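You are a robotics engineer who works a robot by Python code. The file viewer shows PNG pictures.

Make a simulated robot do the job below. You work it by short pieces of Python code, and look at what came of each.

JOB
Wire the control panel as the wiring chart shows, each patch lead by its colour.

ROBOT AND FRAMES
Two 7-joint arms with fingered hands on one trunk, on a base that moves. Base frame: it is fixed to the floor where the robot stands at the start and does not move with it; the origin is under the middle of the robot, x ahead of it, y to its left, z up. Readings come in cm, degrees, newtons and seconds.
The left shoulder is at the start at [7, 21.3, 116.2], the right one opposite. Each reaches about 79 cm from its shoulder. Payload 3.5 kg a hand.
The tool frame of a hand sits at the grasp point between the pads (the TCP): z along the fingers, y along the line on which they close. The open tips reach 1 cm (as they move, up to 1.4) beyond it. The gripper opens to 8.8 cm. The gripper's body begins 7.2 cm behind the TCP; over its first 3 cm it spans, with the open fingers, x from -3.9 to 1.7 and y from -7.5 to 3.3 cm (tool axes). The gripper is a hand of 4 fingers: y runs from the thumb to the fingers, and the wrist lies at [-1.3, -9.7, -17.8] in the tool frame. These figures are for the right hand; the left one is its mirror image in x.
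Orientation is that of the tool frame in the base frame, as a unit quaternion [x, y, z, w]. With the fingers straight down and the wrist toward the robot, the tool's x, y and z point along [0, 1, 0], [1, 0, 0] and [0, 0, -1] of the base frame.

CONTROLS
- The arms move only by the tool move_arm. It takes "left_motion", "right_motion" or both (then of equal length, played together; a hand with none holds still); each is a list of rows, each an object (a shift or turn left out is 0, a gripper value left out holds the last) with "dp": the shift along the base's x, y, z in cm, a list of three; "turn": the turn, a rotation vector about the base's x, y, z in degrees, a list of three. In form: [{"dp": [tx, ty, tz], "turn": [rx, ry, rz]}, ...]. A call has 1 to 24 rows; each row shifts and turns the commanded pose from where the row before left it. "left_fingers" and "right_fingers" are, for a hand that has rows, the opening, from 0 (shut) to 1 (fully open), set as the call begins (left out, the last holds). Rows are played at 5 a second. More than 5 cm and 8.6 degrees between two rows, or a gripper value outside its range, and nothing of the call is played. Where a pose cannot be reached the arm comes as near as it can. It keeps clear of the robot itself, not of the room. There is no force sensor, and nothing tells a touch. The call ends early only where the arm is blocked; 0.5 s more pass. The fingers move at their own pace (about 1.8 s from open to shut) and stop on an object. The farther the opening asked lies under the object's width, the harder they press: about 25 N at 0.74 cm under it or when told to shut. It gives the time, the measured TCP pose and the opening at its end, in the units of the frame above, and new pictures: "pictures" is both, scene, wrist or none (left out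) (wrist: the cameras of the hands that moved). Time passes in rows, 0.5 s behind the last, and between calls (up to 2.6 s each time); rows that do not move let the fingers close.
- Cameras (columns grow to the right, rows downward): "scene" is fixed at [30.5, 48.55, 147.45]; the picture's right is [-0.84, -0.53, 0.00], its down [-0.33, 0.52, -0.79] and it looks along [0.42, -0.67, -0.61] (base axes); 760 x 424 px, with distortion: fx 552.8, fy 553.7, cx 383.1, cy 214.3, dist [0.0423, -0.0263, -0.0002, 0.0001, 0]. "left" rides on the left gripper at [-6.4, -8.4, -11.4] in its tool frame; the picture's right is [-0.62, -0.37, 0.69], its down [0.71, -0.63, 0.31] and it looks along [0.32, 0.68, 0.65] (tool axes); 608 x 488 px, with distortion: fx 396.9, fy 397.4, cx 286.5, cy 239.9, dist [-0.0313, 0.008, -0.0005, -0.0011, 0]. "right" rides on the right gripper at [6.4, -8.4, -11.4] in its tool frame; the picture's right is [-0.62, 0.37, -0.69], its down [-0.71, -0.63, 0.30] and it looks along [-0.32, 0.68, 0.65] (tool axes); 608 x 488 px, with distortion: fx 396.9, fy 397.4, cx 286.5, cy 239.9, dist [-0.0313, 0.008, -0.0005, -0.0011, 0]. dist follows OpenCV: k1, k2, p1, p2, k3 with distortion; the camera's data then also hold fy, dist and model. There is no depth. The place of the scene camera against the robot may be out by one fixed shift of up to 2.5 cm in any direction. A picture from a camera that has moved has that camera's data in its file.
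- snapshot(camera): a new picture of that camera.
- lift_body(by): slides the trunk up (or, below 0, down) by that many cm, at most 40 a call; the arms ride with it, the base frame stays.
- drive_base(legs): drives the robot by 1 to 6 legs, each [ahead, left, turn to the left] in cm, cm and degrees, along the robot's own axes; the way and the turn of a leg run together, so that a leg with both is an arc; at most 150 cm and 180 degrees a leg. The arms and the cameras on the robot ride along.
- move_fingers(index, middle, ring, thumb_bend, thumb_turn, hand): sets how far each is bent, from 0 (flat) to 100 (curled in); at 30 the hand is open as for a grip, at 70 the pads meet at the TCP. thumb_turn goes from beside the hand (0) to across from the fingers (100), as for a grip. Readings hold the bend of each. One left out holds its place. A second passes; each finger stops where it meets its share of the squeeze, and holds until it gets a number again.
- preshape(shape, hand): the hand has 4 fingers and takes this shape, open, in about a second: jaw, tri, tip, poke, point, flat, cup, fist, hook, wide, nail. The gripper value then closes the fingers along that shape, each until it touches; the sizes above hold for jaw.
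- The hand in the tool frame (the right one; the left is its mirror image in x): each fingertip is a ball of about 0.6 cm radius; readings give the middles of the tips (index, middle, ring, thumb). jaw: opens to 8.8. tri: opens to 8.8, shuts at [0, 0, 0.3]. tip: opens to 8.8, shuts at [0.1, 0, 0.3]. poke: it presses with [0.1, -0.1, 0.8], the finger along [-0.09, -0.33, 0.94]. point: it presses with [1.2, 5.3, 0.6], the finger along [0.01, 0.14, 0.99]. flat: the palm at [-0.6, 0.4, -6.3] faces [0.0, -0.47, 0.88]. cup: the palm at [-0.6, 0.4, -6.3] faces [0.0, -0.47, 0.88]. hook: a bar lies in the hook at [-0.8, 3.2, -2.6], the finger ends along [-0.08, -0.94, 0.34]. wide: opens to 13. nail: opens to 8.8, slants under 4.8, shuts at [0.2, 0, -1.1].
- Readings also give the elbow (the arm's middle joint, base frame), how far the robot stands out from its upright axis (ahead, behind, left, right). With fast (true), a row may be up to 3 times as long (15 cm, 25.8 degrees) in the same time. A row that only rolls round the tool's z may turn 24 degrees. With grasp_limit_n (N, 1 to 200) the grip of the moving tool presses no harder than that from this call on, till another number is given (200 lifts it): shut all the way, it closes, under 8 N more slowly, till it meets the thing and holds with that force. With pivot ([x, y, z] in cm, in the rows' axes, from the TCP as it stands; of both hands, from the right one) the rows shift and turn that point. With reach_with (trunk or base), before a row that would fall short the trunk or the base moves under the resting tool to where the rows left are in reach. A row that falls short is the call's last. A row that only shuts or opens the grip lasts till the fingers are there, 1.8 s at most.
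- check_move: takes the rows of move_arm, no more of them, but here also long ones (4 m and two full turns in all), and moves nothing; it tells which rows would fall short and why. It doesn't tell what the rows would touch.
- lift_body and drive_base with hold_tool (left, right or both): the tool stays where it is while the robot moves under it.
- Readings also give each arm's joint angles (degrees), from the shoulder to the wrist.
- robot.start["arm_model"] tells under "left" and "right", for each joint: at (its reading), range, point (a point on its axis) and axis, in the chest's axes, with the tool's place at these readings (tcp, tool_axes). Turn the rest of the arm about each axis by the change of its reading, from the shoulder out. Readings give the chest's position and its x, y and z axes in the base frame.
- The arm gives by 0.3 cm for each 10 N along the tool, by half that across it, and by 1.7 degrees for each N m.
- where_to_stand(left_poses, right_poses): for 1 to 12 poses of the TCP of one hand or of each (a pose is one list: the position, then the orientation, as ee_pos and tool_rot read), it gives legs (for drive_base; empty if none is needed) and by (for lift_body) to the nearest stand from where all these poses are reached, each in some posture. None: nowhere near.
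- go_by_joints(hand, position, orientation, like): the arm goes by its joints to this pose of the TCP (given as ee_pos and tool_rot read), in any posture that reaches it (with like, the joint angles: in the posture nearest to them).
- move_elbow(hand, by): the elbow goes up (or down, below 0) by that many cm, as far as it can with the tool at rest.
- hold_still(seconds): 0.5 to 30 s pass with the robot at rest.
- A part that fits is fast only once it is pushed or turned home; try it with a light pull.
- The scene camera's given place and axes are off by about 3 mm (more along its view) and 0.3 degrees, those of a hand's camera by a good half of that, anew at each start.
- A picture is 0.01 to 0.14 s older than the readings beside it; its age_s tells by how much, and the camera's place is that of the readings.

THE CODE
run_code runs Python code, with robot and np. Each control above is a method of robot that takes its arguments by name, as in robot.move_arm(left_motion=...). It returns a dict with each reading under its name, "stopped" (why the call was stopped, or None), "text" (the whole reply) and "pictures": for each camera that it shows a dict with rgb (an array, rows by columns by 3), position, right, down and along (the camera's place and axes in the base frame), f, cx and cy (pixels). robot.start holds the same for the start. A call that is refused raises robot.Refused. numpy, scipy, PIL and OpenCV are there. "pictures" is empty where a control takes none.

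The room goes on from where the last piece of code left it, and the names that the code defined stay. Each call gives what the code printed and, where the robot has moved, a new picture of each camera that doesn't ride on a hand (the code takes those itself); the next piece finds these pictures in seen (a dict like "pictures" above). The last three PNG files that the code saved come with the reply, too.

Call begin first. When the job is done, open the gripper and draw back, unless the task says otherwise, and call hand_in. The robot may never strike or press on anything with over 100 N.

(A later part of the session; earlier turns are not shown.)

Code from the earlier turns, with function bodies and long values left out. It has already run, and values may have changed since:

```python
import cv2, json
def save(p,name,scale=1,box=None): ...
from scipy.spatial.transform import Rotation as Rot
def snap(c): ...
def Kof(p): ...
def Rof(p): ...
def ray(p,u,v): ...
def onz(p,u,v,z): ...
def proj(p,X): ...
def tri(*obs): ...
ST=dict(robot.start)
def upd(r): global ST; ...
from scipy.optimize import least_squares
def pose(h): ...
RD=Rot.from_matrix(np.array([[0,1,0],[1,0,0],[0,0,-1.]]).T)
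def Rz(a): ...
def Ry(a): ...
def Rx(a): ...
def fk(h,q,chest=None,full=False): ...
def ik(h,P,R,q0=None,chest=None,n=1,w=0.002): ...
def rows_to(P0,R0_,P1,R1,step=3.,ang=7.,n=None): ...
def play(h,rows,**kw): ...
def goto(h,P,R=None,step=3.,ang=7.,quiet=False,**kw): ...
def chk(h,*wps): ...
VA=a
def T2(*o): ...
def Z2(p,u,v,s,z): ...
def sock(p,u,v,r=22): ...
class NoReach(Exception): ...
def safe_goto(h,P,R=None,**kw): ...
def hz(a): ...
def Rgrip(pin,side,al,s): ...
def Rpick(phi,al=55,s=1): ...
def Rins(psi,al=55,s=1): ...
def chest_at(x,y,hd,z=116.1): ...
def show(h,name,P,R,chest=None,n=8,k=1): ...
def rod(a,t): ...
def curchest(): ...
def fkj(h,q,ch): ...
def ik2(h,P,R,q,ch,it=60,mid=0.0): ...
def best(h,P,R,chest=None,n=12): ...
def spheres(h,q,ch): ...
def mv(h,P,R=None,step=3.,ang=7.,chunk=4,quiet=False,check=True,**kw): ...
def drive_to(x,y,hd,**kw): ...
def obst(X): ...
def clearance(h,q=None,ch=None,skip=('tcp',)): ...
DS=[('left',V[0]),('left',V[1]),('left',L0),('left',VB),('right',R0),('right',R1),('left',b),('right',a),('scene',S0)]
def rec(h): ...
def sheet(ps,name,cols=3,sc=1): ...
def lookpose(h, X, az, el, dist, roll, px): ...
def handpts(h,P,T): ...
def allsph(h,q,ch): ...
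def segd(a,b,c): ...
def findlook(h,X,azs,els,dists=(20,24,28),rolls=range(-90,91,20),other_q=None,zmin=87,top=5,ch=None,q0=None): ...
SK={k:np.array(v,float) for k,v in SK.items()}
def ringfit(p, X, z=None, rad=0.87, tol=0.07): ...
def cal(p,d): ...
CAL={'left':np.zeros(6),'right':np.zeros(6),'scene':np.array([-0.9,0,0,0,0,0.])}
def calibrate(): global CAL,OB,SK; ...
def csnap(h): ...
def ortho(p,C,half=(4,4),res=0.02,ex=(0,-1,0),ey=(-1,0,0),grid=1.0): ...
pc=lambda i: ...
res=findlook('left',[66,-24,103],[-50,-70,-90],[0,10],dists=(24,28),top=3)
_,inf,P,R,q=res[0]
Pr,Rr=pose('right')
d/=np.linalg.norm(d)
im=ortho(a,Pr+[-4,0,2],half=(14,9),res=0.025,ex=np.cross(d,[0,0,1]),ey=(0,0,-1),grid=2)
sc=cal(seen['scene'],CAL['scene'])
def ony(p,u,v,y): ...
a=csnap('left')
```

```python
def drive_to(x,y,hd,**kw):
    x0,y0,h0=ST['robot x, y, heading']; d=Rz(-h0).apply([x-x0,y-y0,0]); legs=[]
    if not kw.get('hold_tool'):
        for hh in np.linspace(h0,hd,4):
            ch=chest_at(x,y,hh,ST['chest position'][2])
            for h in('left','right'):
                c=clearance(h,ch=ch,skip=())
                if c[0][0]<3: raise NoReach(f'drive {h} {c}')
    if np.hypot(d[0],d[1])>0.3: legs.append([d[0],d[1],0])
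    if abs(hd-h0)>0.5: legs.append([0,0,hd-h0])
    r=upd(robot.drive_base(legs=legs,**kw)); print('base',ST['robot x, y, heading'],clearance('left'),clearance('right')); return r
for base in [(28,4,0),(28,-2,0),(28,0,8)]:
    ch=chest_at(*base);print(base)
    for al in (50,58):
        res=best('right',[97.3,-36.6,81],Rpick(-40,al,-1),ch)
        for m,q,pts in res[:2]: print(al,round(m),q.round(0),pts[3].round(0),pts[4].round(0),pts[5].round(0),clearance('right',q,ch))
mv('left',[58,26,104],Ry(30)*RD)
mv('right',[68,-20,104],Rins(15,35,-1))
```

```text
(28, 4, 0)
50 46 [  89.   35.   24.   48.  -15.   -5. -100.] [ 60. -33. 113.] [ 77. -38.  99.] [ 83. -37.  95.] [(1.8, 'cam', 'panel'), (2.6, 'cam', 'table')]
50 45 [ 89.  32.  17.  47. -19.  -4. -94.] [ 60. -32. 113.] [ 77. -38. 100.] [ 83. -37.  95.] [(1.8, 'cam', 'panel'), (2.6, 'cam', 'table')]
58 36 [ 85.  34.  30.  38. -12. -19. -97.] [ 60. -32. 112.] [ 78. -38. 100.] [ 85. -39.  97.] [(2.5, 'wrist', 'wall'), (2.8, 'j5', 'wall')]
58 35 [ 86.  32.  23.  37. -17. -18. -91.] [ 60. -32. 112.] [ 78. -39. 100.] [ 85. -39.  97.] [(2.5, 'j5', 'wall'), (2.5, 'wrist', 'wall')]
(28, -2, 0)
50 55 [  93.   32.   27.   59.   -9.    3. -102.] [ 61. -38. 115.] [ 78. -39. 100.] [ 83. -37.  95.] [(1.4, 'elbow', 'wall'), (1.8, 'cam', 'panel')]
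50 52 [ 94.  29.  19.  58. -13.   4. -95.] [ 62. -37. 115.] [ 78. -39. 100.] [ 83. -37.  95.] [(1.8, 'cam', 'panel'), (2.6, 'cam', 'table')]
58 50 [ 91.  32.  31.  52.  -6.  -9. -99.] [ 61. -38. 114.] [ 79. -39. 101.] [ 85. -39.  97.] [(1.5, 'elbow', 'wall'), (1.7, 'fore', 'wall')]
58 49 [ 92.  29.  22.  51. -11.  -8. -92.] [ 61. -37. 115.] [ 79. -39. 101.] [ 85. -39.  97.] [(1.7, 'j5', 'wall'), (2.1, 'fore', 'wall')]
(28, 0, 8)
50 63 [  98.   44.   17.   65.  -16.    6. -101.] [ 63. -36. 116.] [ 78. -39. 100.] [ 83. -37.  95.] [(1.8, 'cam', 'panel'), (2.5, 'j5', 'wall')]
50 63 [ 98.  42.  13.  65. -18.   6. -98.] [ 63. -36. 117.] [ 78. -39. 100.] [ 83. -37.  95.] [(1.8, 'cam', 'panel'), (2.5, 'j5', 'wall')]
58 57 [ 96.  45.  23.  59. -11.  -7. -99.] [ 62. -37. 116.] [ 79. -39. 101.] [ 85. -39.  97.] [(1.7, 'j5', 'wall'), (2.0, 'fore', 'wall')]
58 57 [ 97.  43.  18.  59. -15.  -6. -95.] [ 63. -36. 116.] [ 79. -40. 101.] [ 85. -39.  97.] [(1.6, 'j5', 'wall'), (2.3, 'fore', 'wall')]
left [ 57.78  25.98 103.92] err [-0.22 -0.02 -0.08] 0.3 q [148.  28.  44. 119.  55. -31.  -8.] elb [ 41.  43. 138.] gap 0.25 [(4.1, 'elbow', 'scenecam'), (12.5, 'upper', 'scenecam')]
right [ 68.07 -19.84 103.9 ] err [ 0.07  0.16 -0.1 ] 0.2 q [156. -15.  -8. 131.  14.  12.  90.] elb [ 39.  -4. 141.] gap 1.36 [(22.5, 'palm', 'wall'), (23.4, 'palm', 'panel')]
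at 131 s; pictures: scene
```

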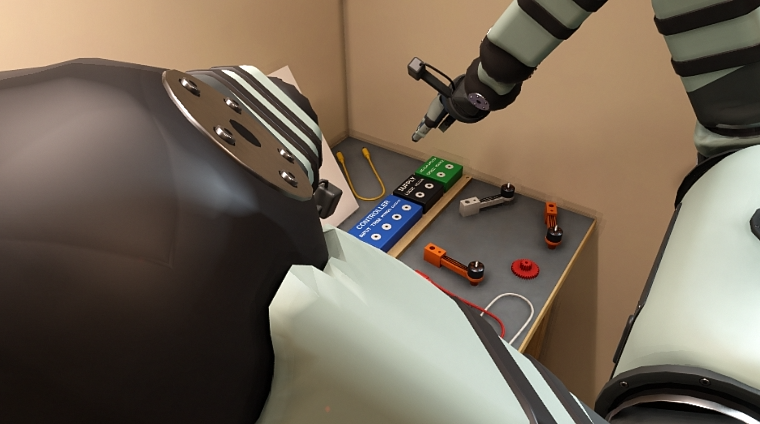

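```python
mv('left',[62,14,100],Ry(20)*RD)
def manifold(h,P,R,q,ch,n=14,st=10):
    out=[]
    for sg in (-1,1):
        qq=np.array(q);prev=None
        for k in range(n):
            _,_,_,J=fkj(h,qq,ch); v=np.linalg.svd(J)[2][-1]
            if prev is None: v=v*np.sign(v[2])*sg
            elif v@prev<0: v=-v
            prev=v; e,qq,pts=ik2(h,np.array(P,float),R,qq+st*v,ch)
            if e>0.1: break
            out.append((sg*(k+1),qq.copy(),pts))
    return sorted(out,key=lambda x:x[0])
ch=chest_at(28,4,0);Pp=[97.3,-36.6,81];Rp=Rpick(-40,52,-1)
m,q,pts=best('right',Pp,Rp,ch)[0]
for k,qq,pts in manifold('right',Pp,Rp,q,ch,n=8,st=20): print(k,qq.round(0),pts[3].round(0),pts[4].round(0),clearance('right',qq,ch,skip=('tcp','cam')))
drive_to(28,4,0)
```

```text
left [61.88 14.   99.97] err [-0.12  0.   -0.03] 0.3 q [138.   9.  52. 110.  50. -18.   8.] elb [ 46.  33. 137.] gap 0.25 [(13.3, 'elbow', 'scenecam'), (16.1, 'upper', 'scenecam')]
-8 [ 76.   4. -78.  39. -37.  40.  -4.] [ 63. -22. 108.] [ 80. -35. 102.] [(3.5, 'palm', 'back'), (3.6, 'wrist', 'wall')]
-7 [ 79.   7. -66.  37. -40.  32. -16.] [ 63. -24. 110.] [ 80. -36. 102.] [(3.5, 'palm', 'back'), (3.6, 'wrist', 'wall')]
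-6 [ 82.  11. -53.  36. -41.  24. -28.] [ 63. -25. 111.] [ 80. -37. 102.] [(3.5, 'palm', 'back'), (3.6, 'wrist', 'wall')]
-5 [ 85.  14. -40.  36. -41.  16. -40.] [ 63. -26. 111.] [ 79. -38. 102.] [(3.2, 'j5', 'wall'), (3.5, 'palm', 'back')]
-4 [ 87.  18. -27.  38. -38.   9. -52.] [ 63. -28. 112.] [ 79. -39. 101.] [(2.7, 'j5', 'wall'), (3.5, 'palm', 'back')]
-3 [ 88.  22. -14.  40. -34.   3. -64.] [ 62. -29. 113.] [ 78. -39. 101.] [(2.5, 'j5', 'wall'), (3.5, 'palm', 'back')]
-2 [ 89.  26.  -1.  42. -29.  -2. -76.] [ 61. -30. 113.] [ 78. -39. 100.] [(2.6, 'j5', 'wall'), (3.5, 'palm', 'back')]
-1 [ 89.  31.  13.  44. -22.  -6. -88.] [ 61. -32. 113.] [ 77. -38. 100.] [(2.9, 'j5', 'wall'), (3.5, 'palm', 'back')]
1 [  86.   38.   39.   47.   -7.  -10. -111.] [ 59. -34. 112.] [ 77. -38. 100.] [(3.5, 'j5', 'wall'), (3.5, 'palm', 'back')]
2 [  82.   41.   53.   47.    1.  -10. -122.] [ 58. -35. 111.] [ 78. -38. 100.] [(3.5, 'palm', 'back'), (3.6, 'wrist', 'wall')]
3 [  77.   43.   68.   47.    9.  -10. -133.] [ 58. -35. 110.] [ 78. -38. 100.] [(3.5, 'palm', 'back'), (3.6, 'wrist', 'wall')]
4 [  72.   44.   82.   46.   16.   -8. -143.] [ 57. -35. 109.] [ 78. -38. 100.] [(3.5, 'palm', 'back'), (3.6, 'j5', 'wall')]
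5 [  67.   43.   97.   44.   22.   -6. -154.] [ 57. -35. 107.] [ 78. -38. 100.] [(3.3, 'j5', 'wall'), (3.5, 'palm', 'back')]
6 [  62.   42.  111.   42.   28.   -3. -164.] [ 57. -35. 106.] [ 78. -38. 100.] [(2.8, 'j5', 'wall'), (3.5, 'fore', 'wall')]
7 [  60.   41.  121.   41.   32.    0. -171.] [ 57. -35. 105.] [ 78. -39. 100.] [(2.5, 'j5', 'wall'), (3.5, 'palm', 'back')]
8 [  60.   41.  121.   41.   32.    0. -171.] [ 57. -35. 105.] [ 78. -39. 100.] [(2.5, 'j5', 'wall'), (3.5, 'palm', 'back')]
base [28.38, 4.32, -0.1] [(18.9, 'palm', 'chart'), (23.0, 'upper', 'scenecam')] [(16.7, 'palm', 'wall'), (19.8, 'palm', 'chart')]
at 136 s; pictures: scene
```

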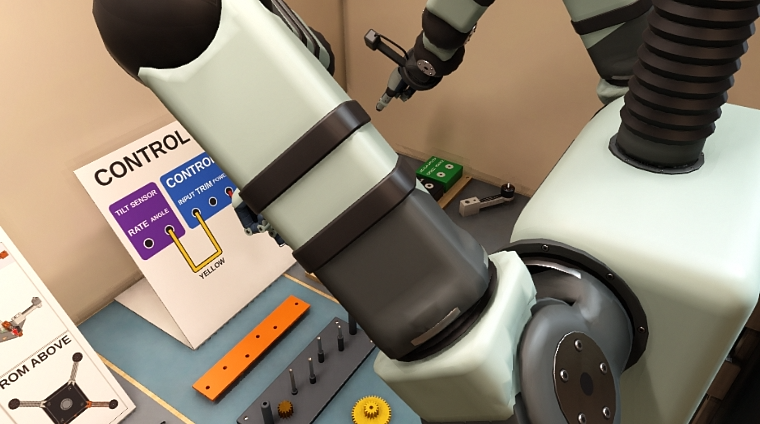

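```python
mv('right',[78,-23,102],Rz(45)*RD)
mv('right',[80,-25,98],Rpick(-42,52,-1),fingers=0.3)
a=csnap('right');save(a,'a.png',2)
```

```text
right [ 77.78 -23.09 102.02] err [-0.22 -0.09  0.02] 0.3 q [151.  16. -22. 108. -36. -22. -53.] elb [ 51. -26. 139.] gap 1.36 [(8.3, 'j5', 'wall'), (10.5, 'wrist', 'wall')]
right [ 80.25 -24.9   97.74] err [ 0.25  0.1  -0.26] 0.1 q [145.   6. -21. 126. -31.  26. -81.] elb [ 54. -21. 138.] gap 2.48 [(13.8, 'j5', 'wall'), (14.2, 'palm', 'chart')]
at 144 s; pictures: scene, a.png
```

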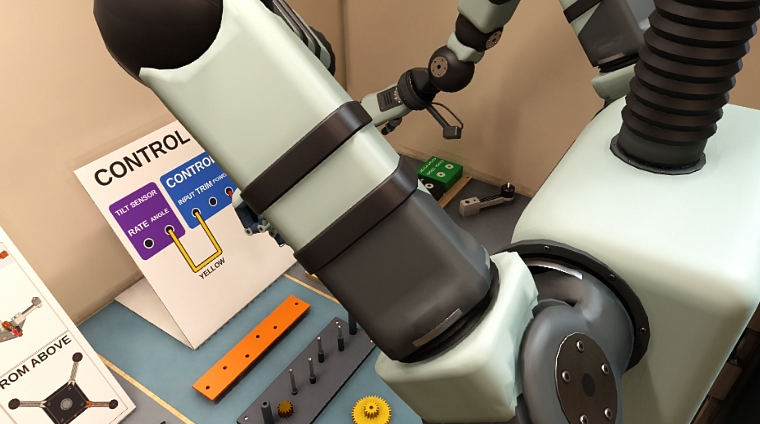

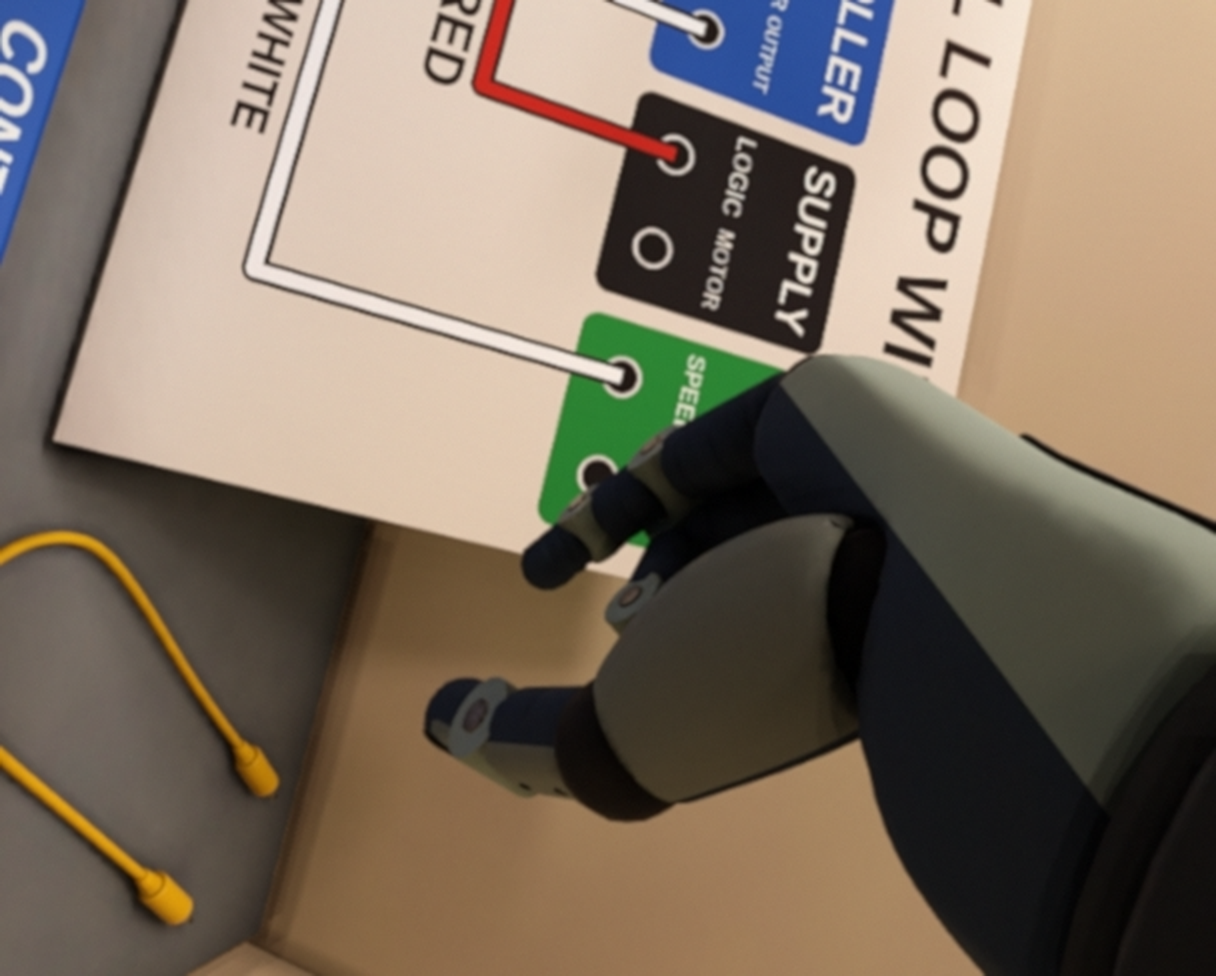

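```python
from scipy.ndimage import map_coordinates
PL=dict(r=0.6,L=2.6,boot=1.0,rb0=0.38,rb1=0.25,pin={'yellow':(0.175,1.4),'white':(0.175,1.4),'red':(0.275,0.95)})
def score(p,col):
    im=np.asarray(p['rgb']).astype(float)
    return {'yellow':im[...,1]*0.6+im[...,0]*0.4-im[...,2],'red':im[...,0]-im[...,1],'white':im.min(2)}[col]
def basis(a):
    a=a/np.linalg.norm(a); u=np.cross(a,[0.3,0.5,0.81] if abs(a[2])<.7 else [1,0,0]);u/=np.linalg.norm(u); return a,u,np.cross(a,u)
def fproj(p,X):
    c=(np.atleast_2d(X)-p['position'])@Rof(p); x=c[:,0]/c[:,2];y=c[:,1]/c[:,2];r2=x*x+y*y;k1,k2,p1,p2,k3=p['dist'];f=1+k1*r2+k2*r2*r2
    return np.stack([(x*f+2*p1*x*y+p2*(r2+2*x*x))*p['f']+p['cx'],(y*f+p1*(r2+2*y*y)+2*p2*x*y)*p['fy']+p['cy']],1)
def parts(col):
    rp,lp=PL['pin'][col];L=PL['L']
    return {'body':(0,PL['r'],-L,PL['r']),'boot':(-L,PL['rb0'],-L-PL['boot'],PL['rb1']),'pin':(lp-rp,rp,0,rp),'cord':(-L-PL['boot'],0.2,-L-PL['boot']-0.6,0.2)}
def outline(p,F,a,col):
    # samples (t,r,theta) of the silhouette, with outward normals in the picture
    a,u,v=basis(a); th=np.linspace(0,2*np.pi,48,endpoint=False); H={}
    def P3(t,r,th): return F+np.outer(t,a)+(r*np.cos(th))[:,None]*u+(r*np.sin(th))[:,None]*v
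    for k,(t0,r0,t1,r1) in parts(col).items():
        T=np.r_[np.full(48,t0),np.full(48,t1)];Rr=np.r_[np.full(48,r0),np.full(48,r1)];TH=np.r_[th,th]
        X=P3(T,Rr,TH)
        if k=='pin': X=np.vstack([X,P3(np.full(48,t0+r0*.7),np.full(48,r0*.7),th),F+a*(t0+r0)])
        uv=fproj(p,X); idx=cv2.convexHull(uv.astype(np.float32),returnPoints=False)[:,0]; H[k]=(X[idx],uv[idx])
    out=[]
    for k,(X,uv) in H.items():
        c=uv.mean(0)
        for i in range(len(X)):
            j=(i+1)%len(X); d=uv[j]-uv[i]; l=np.linalg.norm(d)
            if l<1e-6: continue
            n=np.array([d[1],-d[0]])/l; n*=np.sign(n@(uv[i]-c))
            m=max(1,int(l/1.5))
            for s in (np.arange(m)+.5)/m:
                q=uv[i]+s*d
                if any(cv2.pointPolygonTest(H[o][1].astype(np.float32),(float(q[0]+n[0]),float(q[1]+n[1])),False)>0 for o in H if o!=k): continue
                Y=X[i]+s*(X[j]-X[i])-F
                out.append((k,np.array([Y@a,Y@u,Y@v]),q,n,min(1,l/m/1.5)))
    return out,np.stack([a,u,v],1)
def plugfit(views,F,a,col,z=None,sw=(6,4,3,2.5,2.5),thr=25,prior=None,verbose=True):
    F=np.array(F,float);a=np.array(a,float)/np.linalg.norm(a); SC=[score(p,col) for p in views]
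    for w in sw:
        obs=[]
        for p,S in zip(views,SC):
            o,B=outline(p,F,a,col); o=[x for x in o if x[0] in('body','boot')]
            q=np.array([x[2] for x in o]);n=np.array([x[3] for x in o]);ts=np.arange(-w-1,w+1.01,0.25)
            pts=q[:,None]+ts[None,:,None]*n[:,None]; val=map_coordinates(S,[pts[...,1],pts[...,0]],order=1,mode='nearest')
            g=val[:,:-8]-val[:,8:]; k=g.argmax(1); gm=g.max(1); ok=(gm>thr)&(k>0)&(k<g.shape[1]-1)
            e=q+ts[4:-4][k][:,None]*n
            obs.append((p,np.array([x[1] for x in o])[ok],e[ok],n[ok],np.sqrt(np.array([x[4] for x in o]))[ok]))
        def f(x):
            Bn=Rot.from_rotvec(B[:,1]*x[3]+B[:,2]*x[4]).as_matrix()@B; Fn=F+x[:3]
            r=[wt*(((fproj(p,Fn+Y@Bn.T)-e)*n).sum(1)+x[5+i]) for i,(p,Y,e,n,wt) in enumerate(obs) if len(Y)]
            r.append(x[5:]*2); r.append(x[:5]*[.3,.3,.3,1,1])
            if z is not None: r.append(np.array([Fn[2]-z,Bn[2,0]*2.6])*100)
            if prior is not None: r.append(prior(Fn,Bn[:,0]))
            return np.concatenate(r)
        s=least_squares(f,np.zeros(5+len(views)),loss='soft_l1',f_scale=0.5);x=s.x
        a=Rot.from_rotvec(B[:,1]*x[3]+B[:,2]*x[4]).apply(a);F=F+x[:3]
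    if verbose: print('F',F,'a',a.round(3),'az %.1f'%np.degrees(np.arctan2(a[1],a[0])),'n',[len(o[1]) for o in obs],'med %.2f'%np.median(np.abs(s.fun)),'bias',x[5:])
    return F,a
def overlay(p,F,a,col,half=3.2,size=500,marks=(),center=None,draw=True):
    C=np.array(F)-np.array(a)*1.0 if center is None else np.array(center,float); c=fproj(p,C)[0]; hp=half*p['f']/((C-p['position'])@p['along']); s=size/(2*hp)
    M=np.array([[s,0,size/2-s*c[0]],[0,s,size/2-s*c[1]]]); im=cv2.warpAffine(np.asarray(p['rgb']),M,(size,size),flags=cv2.INTER_CUBIC)
    tr=lambda q:tuple(int(round(x)) for x in (M@np.r_[q,1]))
    if draw:
        for k,Y,q,n,w in outline(p,np.array(F,float),np.array(a,float),col)[0]:
            if k!='cord' and w>0.3: cv2.circle(im,tr(q),1,(0,255,255),-1)
    for X in marks: cv2.drawMarker(im,tr(fproj(p,np.array(X,float))[0]),(0,255,0),cv2.MARKER_CROSS,10,1)
    return im
vs=[pc(0),pc(1),pc(3),pc(13)]
Fr,ar=plugfit(vs,[65.3,-7.4,80.6],hz(-7),'red')
ims=[overlay(p,Fr,ar,'red',size=400) for p in vs]
vs=[pc(10),pc(11),pc(15),a]
Fy,ay=plugfit(vs,[98.8,-37.9,80.6],hz(-42),'yellow',z=80.6)
ims+=[overlay(p,Fy,ay,'yellow',size=400) for p in vs]
sheet(ims,'a.png',cols=4)
```

```text
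F [65.15 -7.39 80.55] a [ 0.99 -0.14  0.  ] az -7.9 n [111, 104, 89, 105] med 0.58 bias [-0.41 -0.49 -0.37 -0.27]
F [ 98.6  -37.72  80.6 ] a [ 0.76 -0.66  0.  ] az -40.9 n [76, 77, 57, 76] med 0.36 bias [-0.4  -0.41 -0.12 -0.35]
at 144 s; pictures: a.png
```

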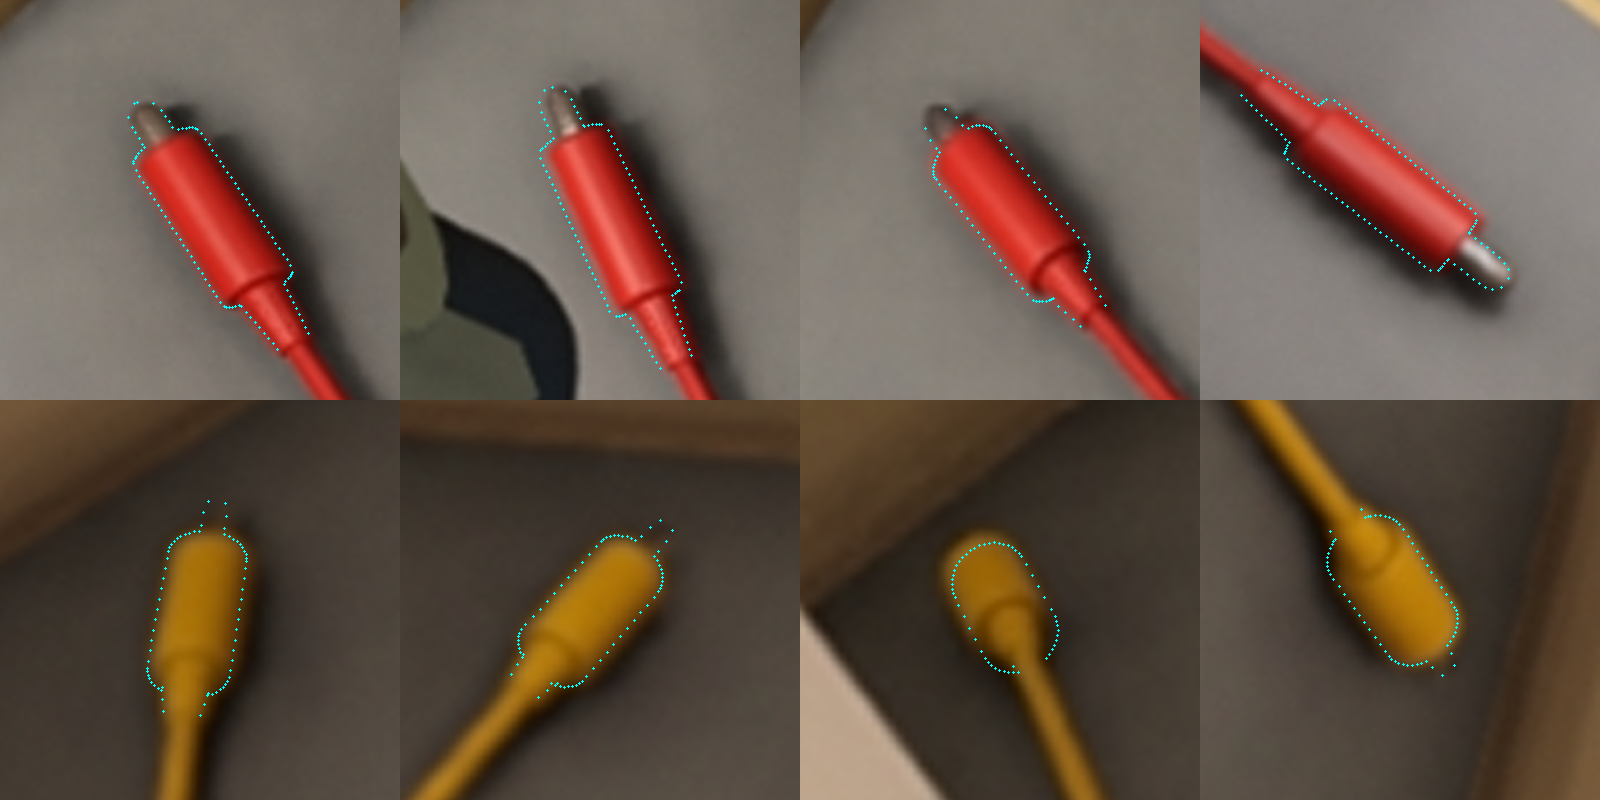

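```python
Rp=Rpick(-41,52,-1)
mv('right',[84,-32,95],Rp,chunk=1)
mv('right',[92,-34.5,89],Rp,chunk=1)
a1=csnap('right')
mv('right',[96.3,-36,84.5],Rp,chunk=1,step=2)
a2=csnap('right')
Fy,ay=plugfit([pc(10),pc(11),a1,a2],Fy,ay,'yellow',z=80.55)
print(ST['right_fingertips'])
sheet([a1,a2,overlay(a1,Fy,ay,'yellow',size=488),overlay(a2,Fy,ay,'yellow',size=488)],'a.png',cols=2)
```

```text
right [ 83.95 -32.29  94.98] err [-0.05 -0.29 -0.02] 0.2 q [136.  17. -26. 109. -37.  18. -87.] elb [ 57. -27. 135.] gap 2.48 [(6.3, 'j5', 'wall'), (8.2, 'wrist', 'wall')]
right [ 91.86 -34.48  89.16] err [-0.14  0.02  0.16] 0.2 q [118.  20. -18.  82. -33.  12. -78.] elb [ 61. -28. 126.] gap 2.48 [(4.5, 'j5', 'wall'), (5.3, 'palm', 'chart')]
right [ 96.46 -35.8   84.53] err [0.16 0.2  0.03] 0.6 q [102.  22. -13.  60. -31.   7. -72.] elb [ 62. -29. 119.] gap 2.48 [(3.6, 'cam', 'panel'), (3.8, 'j5', 'wall')]
F [ 98.5  -37.66  80.59] a [ 0.76 -0.65 -0.01] az -40.8 n [75, 76, 79, 69] med 0.26 bias [-0.38 -0.37 -0.21  0.21]
[[-0.04, 1.9, 0.29], [-0.7, -0.27, -3.9], [-2.1, -0.57, -4.64], [-0.08, -1.97, 0.26]]
at 153 s; pictures: scene, a.png
```

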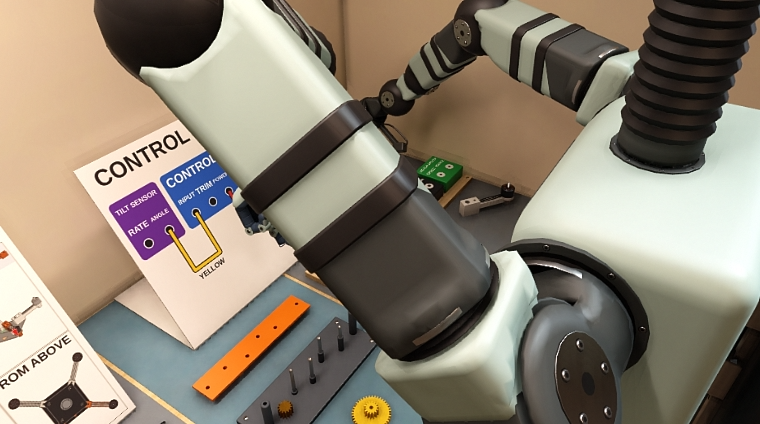

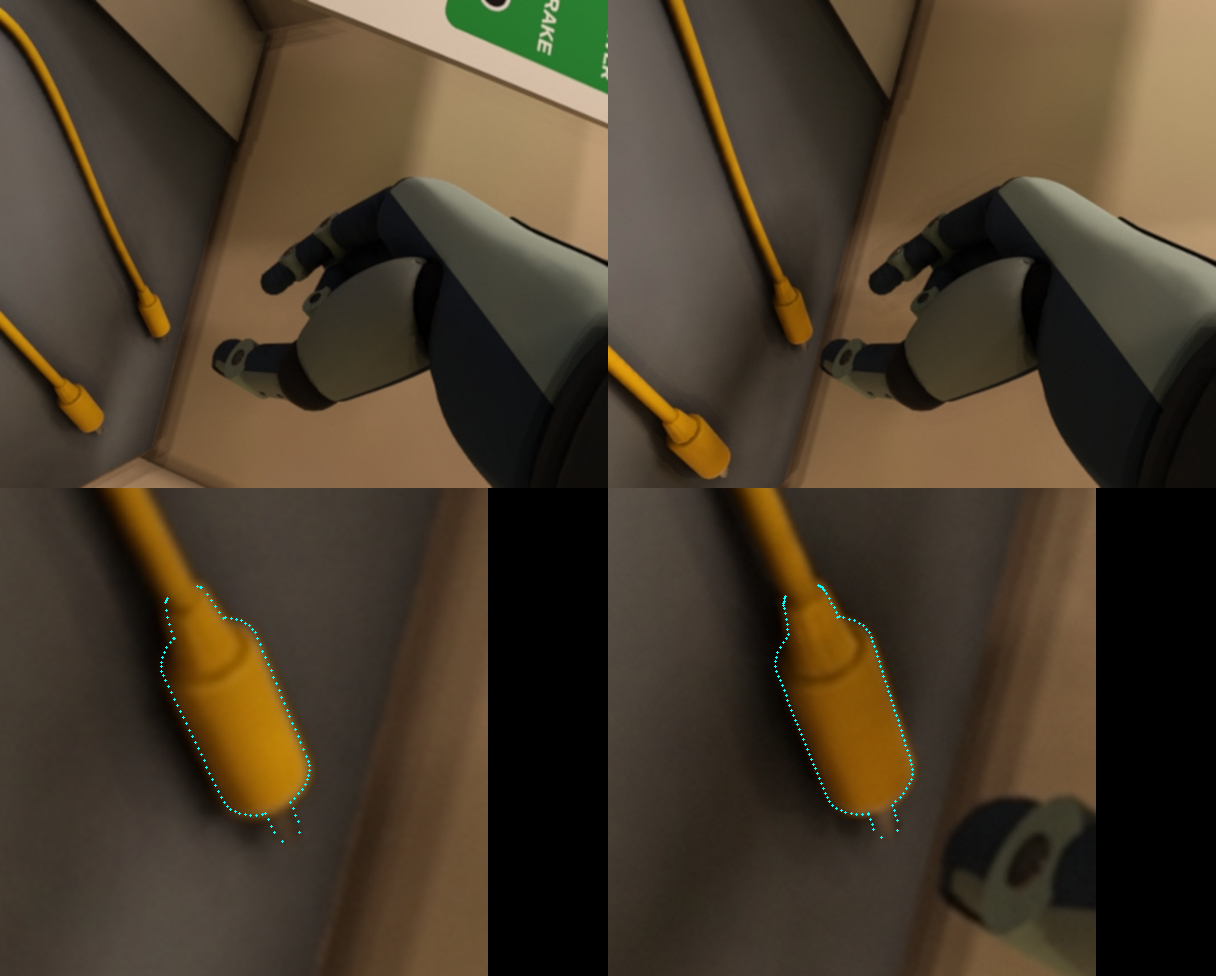

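```python
def pinchpt(h):
    P,R=pose(h); f=np.array(ST[h+'_fingertips']); return P+R.apply((f[0]+f[3])/2)
def fine(h,Xp,R=None,tol=0.08,n=3,step=0.8,**kw):
    # bring the middle of the pinch to Xp
    for k in range(n):
        P0,R0_=pose(h); Rt=R if R is not None else R0_; f=np.array(ST[h+'_fingertips']); Pt=np.array(Xp)-Rt.apply((f[0]+f[3])/2)
        if np.linalg.norm(Pt-P0)<tol and np.degrees((Rt*R0_.inv()).magnitude())<0.6: break
        play(h,rows_to(P0,R0_,Pt,Rt,step,4)+[{}],**kw)
        print('  pinch',pinchpt(h),'err',pinchpt(h)-Xp,'%.1f'%np.degrees((pose(h)[1]*Rt.inv()).magnitude()),'gap',ST[h+'_finger_gap'],clearance(h)[0])
G=Fy-1.55*ay;G[2]=80.56
fine('right',G+[0,0,1.5],Rp,n=2)
fine('right',G+[0,0,0.25],Rp,n=2)
a3=csnap('right')
def tipmarks(h):
    P,R=pose(h); f=np.array(ST[h+'_fingertips']); return [P+R.apply(f[0]),P+R.apply(f[3])]
sheet([a3,overlay(a3,Fy,ay,'yellow',size=700,marks=tipmarks('right'))],'a.png',cols=2)
```

```text
pinch [ 97.35 -36.81  81.99] err [ 0.02 -0.16 -0.07] 0.5 gap 2.48 (2.4, 'cam', 'panel')
  pinch [ 97.35 -36.57  82.11] err [0.02 0.08 0.05] 0.1 gap 2.48 (2.6, 'cam', 'panel')
  pinch [ 97.22 -36.87  80.86] err [-0.11 -0.22  0.05] 0.2 gap 2.48 (1.8, 'cam', 'panel')
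  pinch [ 97.31 -36.57  80.66] err [-0.02  0.08 -0.15] 0.1 gap 2.48 (1.9, 'cam', 'panel')
at 157 s; pictures: scene, a.png
```

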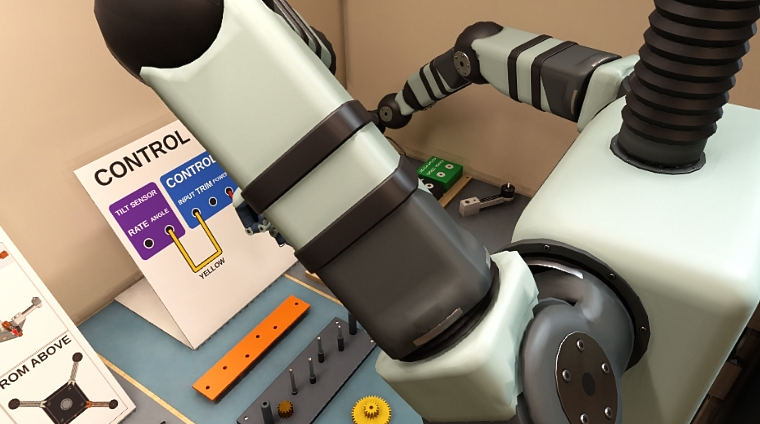

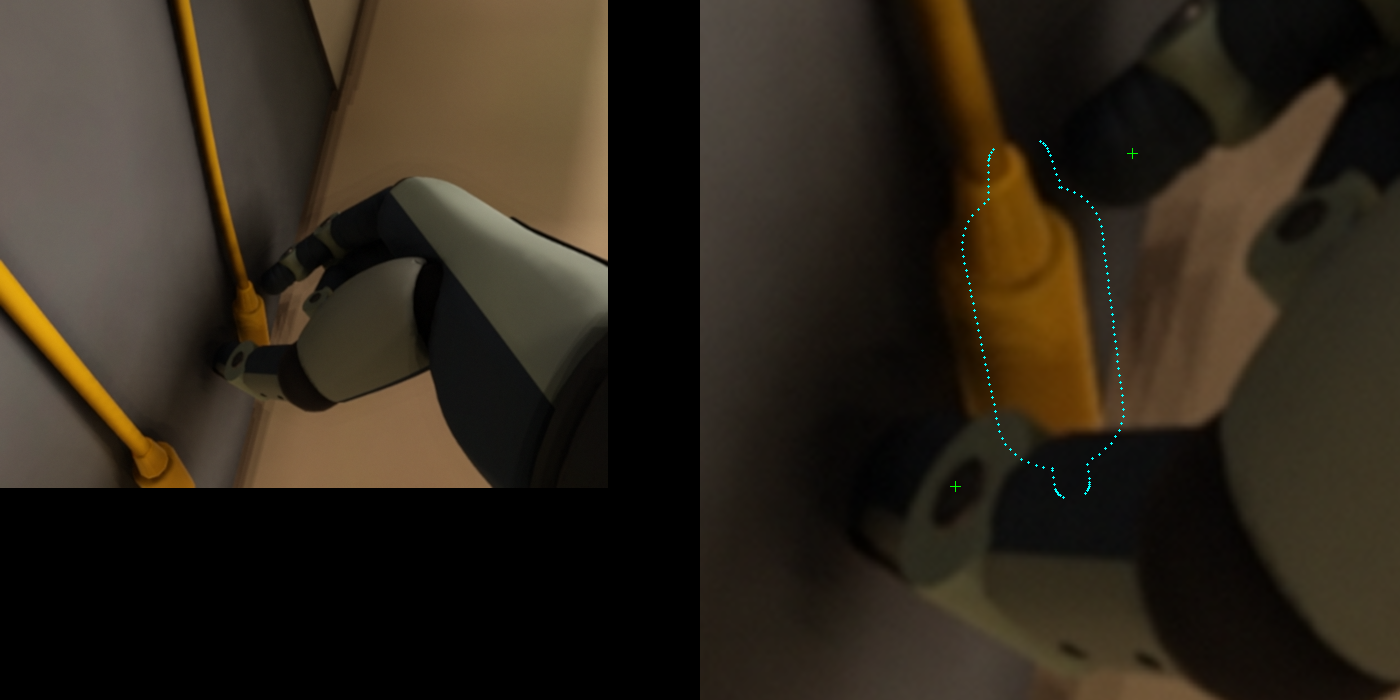

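```python
def nudge(h,dp=(0,0,0),turn=(0,0,0),n=1,wait=1,**kw):
    return play(h,[{'dp':(np.array(dp,float)/n).tolist(),'turn':(np.array(turn,float)/n).tolist()} for _ in range(n)]+[{}]*wait,**kw)
def relfit(h,p,F,a,col,wa=100,**kw):
    # one picture: depth along the sight line and direction are held near the prior
    d=F-p['position'];d/=np.linalg.norm(d)
    return plugfit([p],F,a,col,prior=lambda Fn,an:np.r_[20*((Fn-F)@d),wa*(an-a)],**kw)
def pinchrel(h,F,a):
    X=pinchpt(h);w=X-F; t=w@a; s=np.cross([0,0,1],a);s/=np.linalg.norm(s)
    print('pinch: behind face %.2f, left %.2f, above axis %.2f'%(-t,w@s,w@np.cross(a,s)))
F_,a_=relfit('right',a3,Fy,ay,'yellow',sw=(8,6,4,3,2.5));pinchrel('right',F_,a_)
nudge('right',[0,0,-0.3]);print(pinchpt('right'))
a3=csnap('right');F_,a_=relfit('right',a3,Fy,ay,'yellow',sw=(8,6,4,3,2.5));pinchrel('right',F_,a_)
sheet([a3,overlay(a3,F_,a_,'yellow',size=700,marks=tipmarks('right'))],'a.png',cols=2)
```

```text
F [ 98.42 -37.8   80.41] a [ 0.75 -0.66 -0.01] az -41.0 n [45] med 0.26 bias [-0.02]
pinch: behind face 1.65, left 0.20, above axis 0.23
[ 97.33 -36.36  80.68]
F [ 98.46 -37.84  80.57] a [ 0.75 -0.66 -0.01] az -41.2 n [41] med 0.31 bias [-0.06]
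pinch: behind face 1.83, left 0.37, above axis 0.08
at 158 s; pictures: scene, a.png
```

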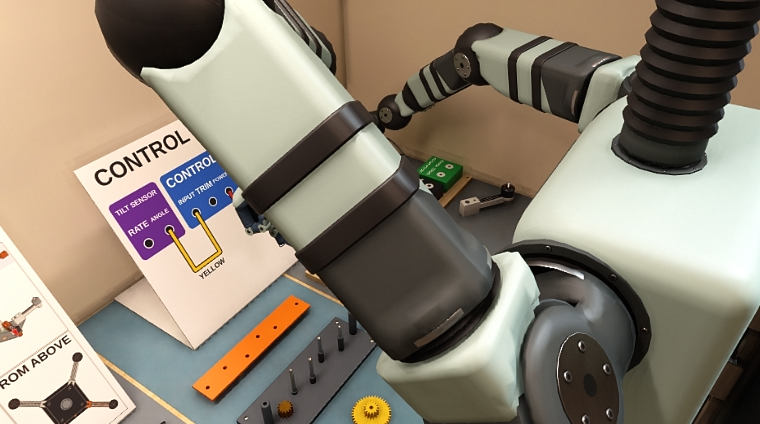

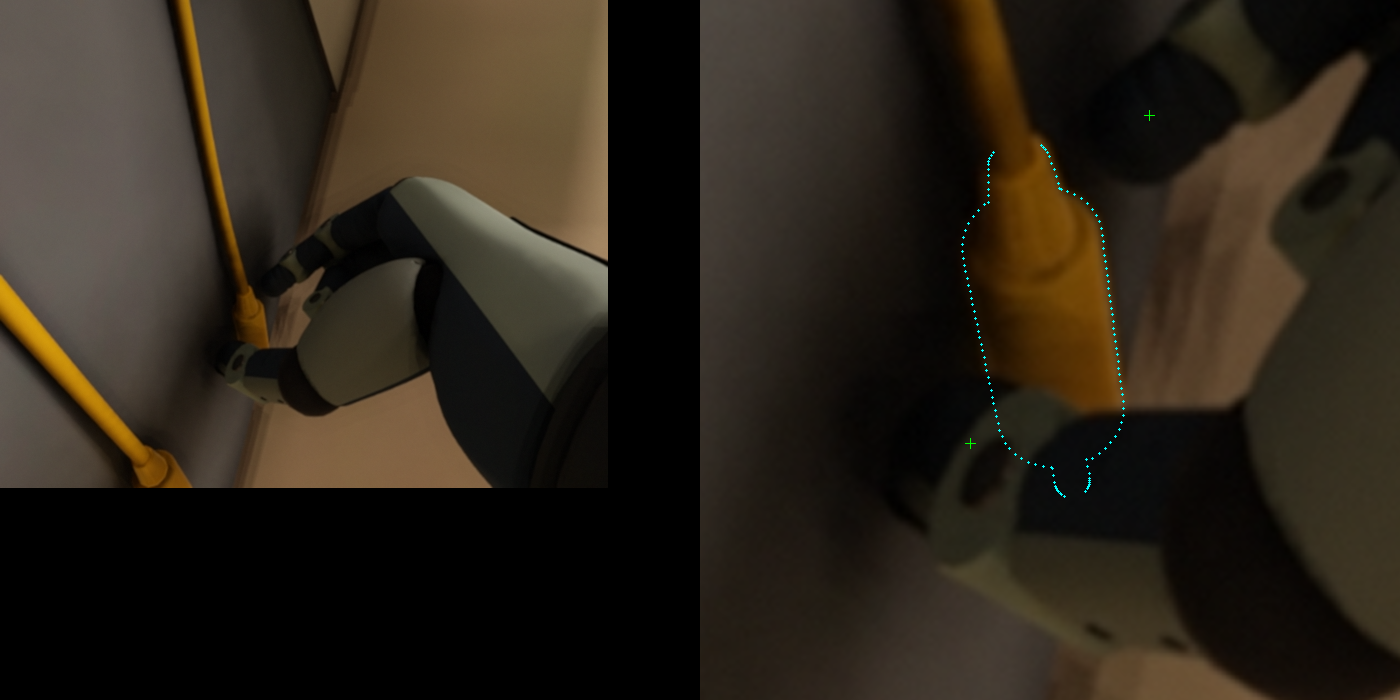

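```python
sl=np.cross([0,0,1],ay)
nudge('right',-0.28*sl+0.15*ay+[0,0,0.15],wait=0);nudge('right',[0,0,-0.1])
a3=csnap('right');F_,a_=relfit('right',a3,F_,ay,'yellow',sw=(8,6,4,3,2.5));pinchrel('right',F_,a_)
r=play('right',[{}]*6,fingers=0.0,grasp_limit_n=10)
print(ST['right_finger_gap'],ST['right_fingertips'],ST['right_bend'])
a4=csnap('right')
nudge('right',[0,0,2.4],n=3)
print(ST['right_finger_gap'],ST['right_fingertips'],ST['right_bend'])
a5=csnap('right')
sheet([overlay(p,F_,a_,'yellow',size=500,marks=[],center=p['position']+Rof(p)@[-0.8,2.8,15.2],draw=False) for p in(a3,a4,a5)],'a.png',cols=3)
```

```text
F [ 98.58 -37.43  80.66] a [ 0.76 -0.65 -0.02] az -40.8 n [47] med 0.21 bias [-0.28]
pinch: behind face 1.56, left -0.18, above axis 0.06
1.56 [[0.12, 1.02, 0.21], [-0.67, -0.15, -4.97], [-2.14, -0.36, -5.38], [-0.04, -1.09, 0.11]] [68.0, 100.0, 100.0, 64.0, 100.0]
1.48 [[0.12, 1.02, 0.21], [-0.77, -0.25, -4.78], [-2.14, -0.36, -5.38], [0.08, -1.13, 0.18]] [67.0, 100.0, 100.0, 64.0, 100.0]
at 162 s; pictures: scene, a.png
```

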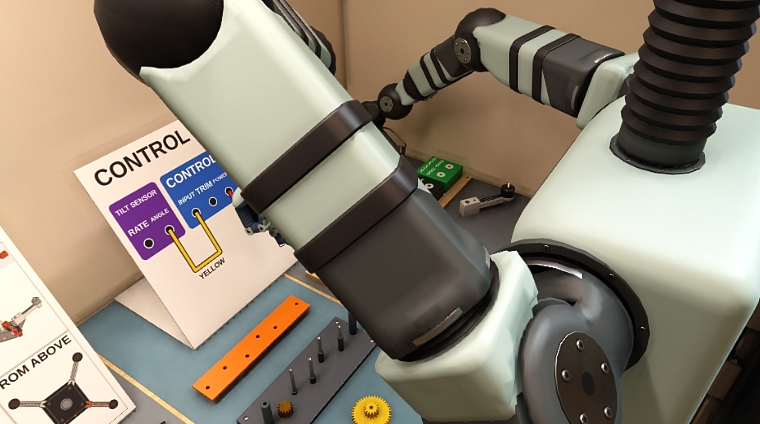

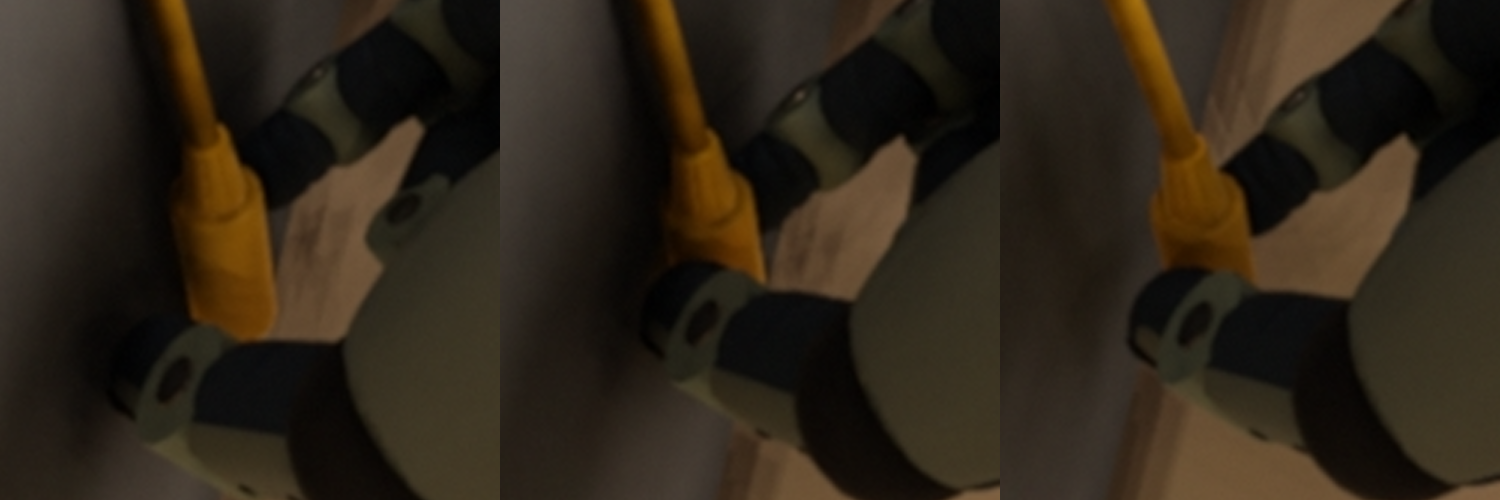

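```python
P,R=pose('right'); HELD=dict(a=np.array([-np.sin(np.radians(52)),0,np.cos(np.radians(52))]),col='yellow'); HELD['F']=np.array([0.1,-0.05,0.2])+1.56*HELD['a']
def heldpose(h='right'):
    P,R=pose(h); return P+R.apply(HELD['F']),R.apply(HELD['a'])
def handcrop(p,h='right',size=500,half=3.6):
    return overlay(p,np.zeros(3),np.array([0,0,1.]),'red',half=half,size=size,center=p['position']+Rof(p)@[-0.8 if h=='right' else 0.8,2.6,15.2],draw=False)
mv('right',[93,-34.5,90],Rp,chunk=1,step=2.5)
mv('right',[84,-28,97],Rp,chunk=2,step=2.5)
a=csnap('right')
drive_to(20,9,0)
b=csnap('right')
sheet([handcrop(a),handcrop(b),b],'a.png',cols=3)
```

```text
right [ 93.05 -34.51  90.05] err [ 0.05 -0.01  0.05] 0.1 q [117.  19. -19.  80. -33.  11. -76.] elb [ 61. -27. 127.] gap 0.95 [(4.7, 'j5', 'wall'), (5.1, 'palm', 'chart')]
right [ 83.93 -27.96  96.88] err [-0.07  0.04 -0.12] 0.0 q [140.  10. -22. 114. -32.  20. -82.] elb [ 56. -24. 136.] gap 0.44 [(10.5, 'palm', 'chart'), (10.6, 'j5', 'wall')]
base [19.6, 8.73, 0.1] [(15.3, 'elbow', 'scenecam'), (17.1, 'upper', 'scenecam')] [(15.3, 'j5', 'wall'), (16.5, 'palm', 'panel')]
at 171 s; pictures: scene, a.png
```

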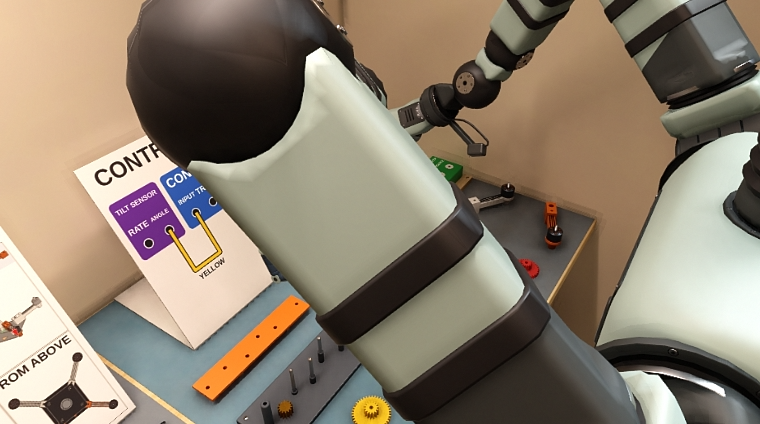

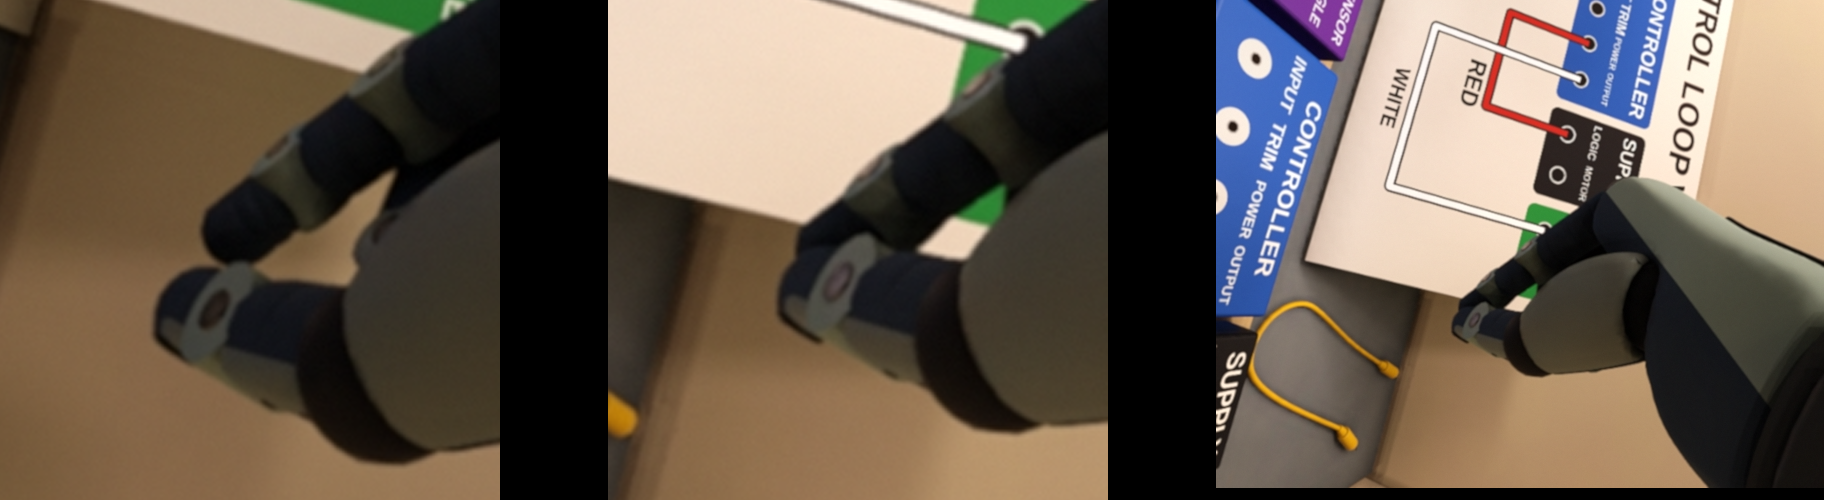

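```python
mv('right',[70,-18,102],Rz(45)*RD,fingers=0.3)
mv('right',[66,-14,103],Rz(15)*RD)
Pr,Rr=pose('right')
mv('left',[66,14,98],Rins(-50,45,1))
res=findlook('left',Pr+[0,0,1],[-60,-75,-90],[-10,0,10],dists=(16,19,22),top=5)
```

```text
right [ 70.02 -18.07 102.12] err [ 0.02 -0.07  0.12] 0.3 q [150.  15. -20. 106. -35. -23. -52.] elb [ 43. -21. 140.] gap 2.71 [(13.3, 'j5', 'wall'), (15.6, 'fore', 'wall')]
right [ 66.32 -13.93 102.93] err [ 0.32  0.07 -0.07] 0.5 q [162.   1. -15. 129. -20.   1. -23.] elb [ 39. -14. 144.] gap 2.71 [(22.7, 'j5', 'wall'), (23.7, 'palm', 'panel')]
left [65.93 14.01 97.99] err [-0.07  0.01 -0.01] 0.2 q [132.  -3.  46. 138.  66.  42. 104.] elb [ 50.  27. 134.] gap 0.25 [(19.5, 'palm', 'table'), (20.0, 'upper', 'scenecam')]
20 {'az': -60, 'el': 10, 'dist': 16, 'roll': -90, 'px': (450, 170), 'm': 29} [ 60. -14.  99.] [ 86.   6.  59. 109. -23.  41.  41.]
20 {'az': -75, 'el': 10, 'dist': 16, 'roll': -90, 'px': (480, 280), 'm': 33} [ 64. -12.  98.] [ 88.  10.  59. 105. -17.  33.  41.]
20 {'az': -60, 'el': 10, 'dist': 16, 'roll': -70, 'px': (450, 170), 'm': 28} [ 62. -13.  98.] [ 91.   5.  52. 106. -27.  38.  27.]
21 {'az': -60, 'el': 10, 'dist': 16, 'roll': -50, 'px': (450, 170), 'm': 25} [ 64. -11.  97.] [ 99.   2.  42. 104. -32.  38.  16.]
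21 {'az': -75, 'el': 10, 'dist': 16, 'roll': -70, 'px': (480, 280), 'm': 30} [ 66. -11.  98.] [ 92.   7.  50. 100. -29.  30.  24.]
at 178 s; pictures: scene
```

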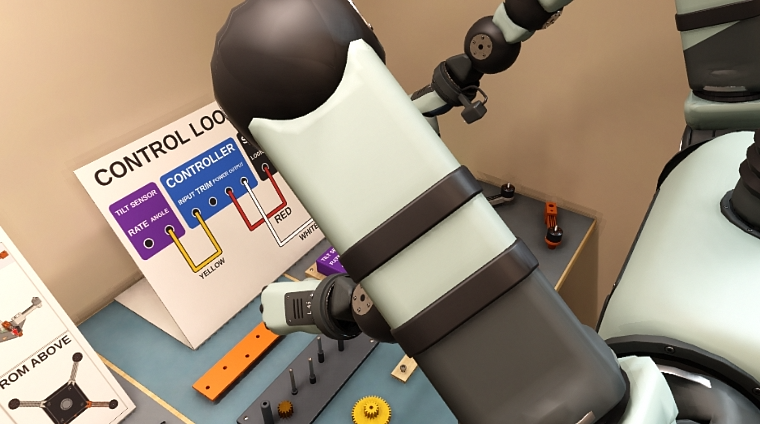

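```python
P,R=lookpose('left',Pr+[0,0,0],-75,3,19,-70,(480,280));print(P)
mv('left',P+[0,6,0],R);mv('left',P,R)
ims=[]
for sh,o in [('tip',0.12),('nail',0.28),('nail',0.12),('nail',0.0)]:
    if ST['right_shape']!=sh: upd(robot.preshape(shape=sh,hand='right'))
    play('right',[{}]*8,fingers=o,grasp_limit_n=200)
    a=csnap('left');Pr,Rr=pose('right');print(sh,o,ST['right_finger_gap'],ST['right_fingertips'],ST['right_bend'])
    ims.append(ortho(a,Pr+[0,0,1.5],half=(5,4),res=0.0125,ex=-Rr.apply([0,1,0]),ey=(0,0,-1),grid=1))
sheet(ims,'a.png',cols=2)
```

```text
[65.79 -8.86 97.11]
left [65.7  -3.16 97.08] err [-0.09 -0.3  -0.03] 0.3 q [ 85.  21.  46. 106. -46.  21.   8.] elb [ 55.  39. 112.] gap 0.25 [(10.8, 'palm', 'panel'), (11.0, 'j5', 'table')]
left [65.73 -8.8  96.92] err [-0.06  0.06 -0.19] 0.5 q [ 83.  12.  49. 100. -42.  25.  11.] elb [ 56.  34. 111.] gap 0.25 [(8.6, 'palm', 'panel'), (11.1, 'j5', 'table')]
tip 0.12 0.97 [[0.08, 1.06, 0.44], [-0.7, -0.31, -3.86], [-2.13, -0.64, -4.59], [0.12, -1.16, 0.21]] [64.0, 93.0, 95.0, 65.0, 100.0]
nail 0.28 2.42 [[0.2, 1.82, -1.06], [-0.7, -0.31, -3.86], [-2.13, -0.64, -4.59], [0.09, -1.96, -1.02]] [70.0, 93.0, 95.0, 50.0, 100.0]
nail 0.12 1.16 [[0.35, 1.11, -1.15], [-0.8, -0.3, -3.97], [-2.08, -0.67, -4.72], [0.17, -1.21, -1.2]] [73.0, 93.0, 95.0, 50.0, 100.0]
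nail 0.0 0.0 [[0.43, 0.18, -1.13], [-0.61, -0.21, -4.96], [-2.12, -0.41, -5.49], [0.16, -0.44, -1.23]] [76.0, 100.0, 100.0, 56.0, 100.0]
at 195 s; pictures: scene, a.png
```

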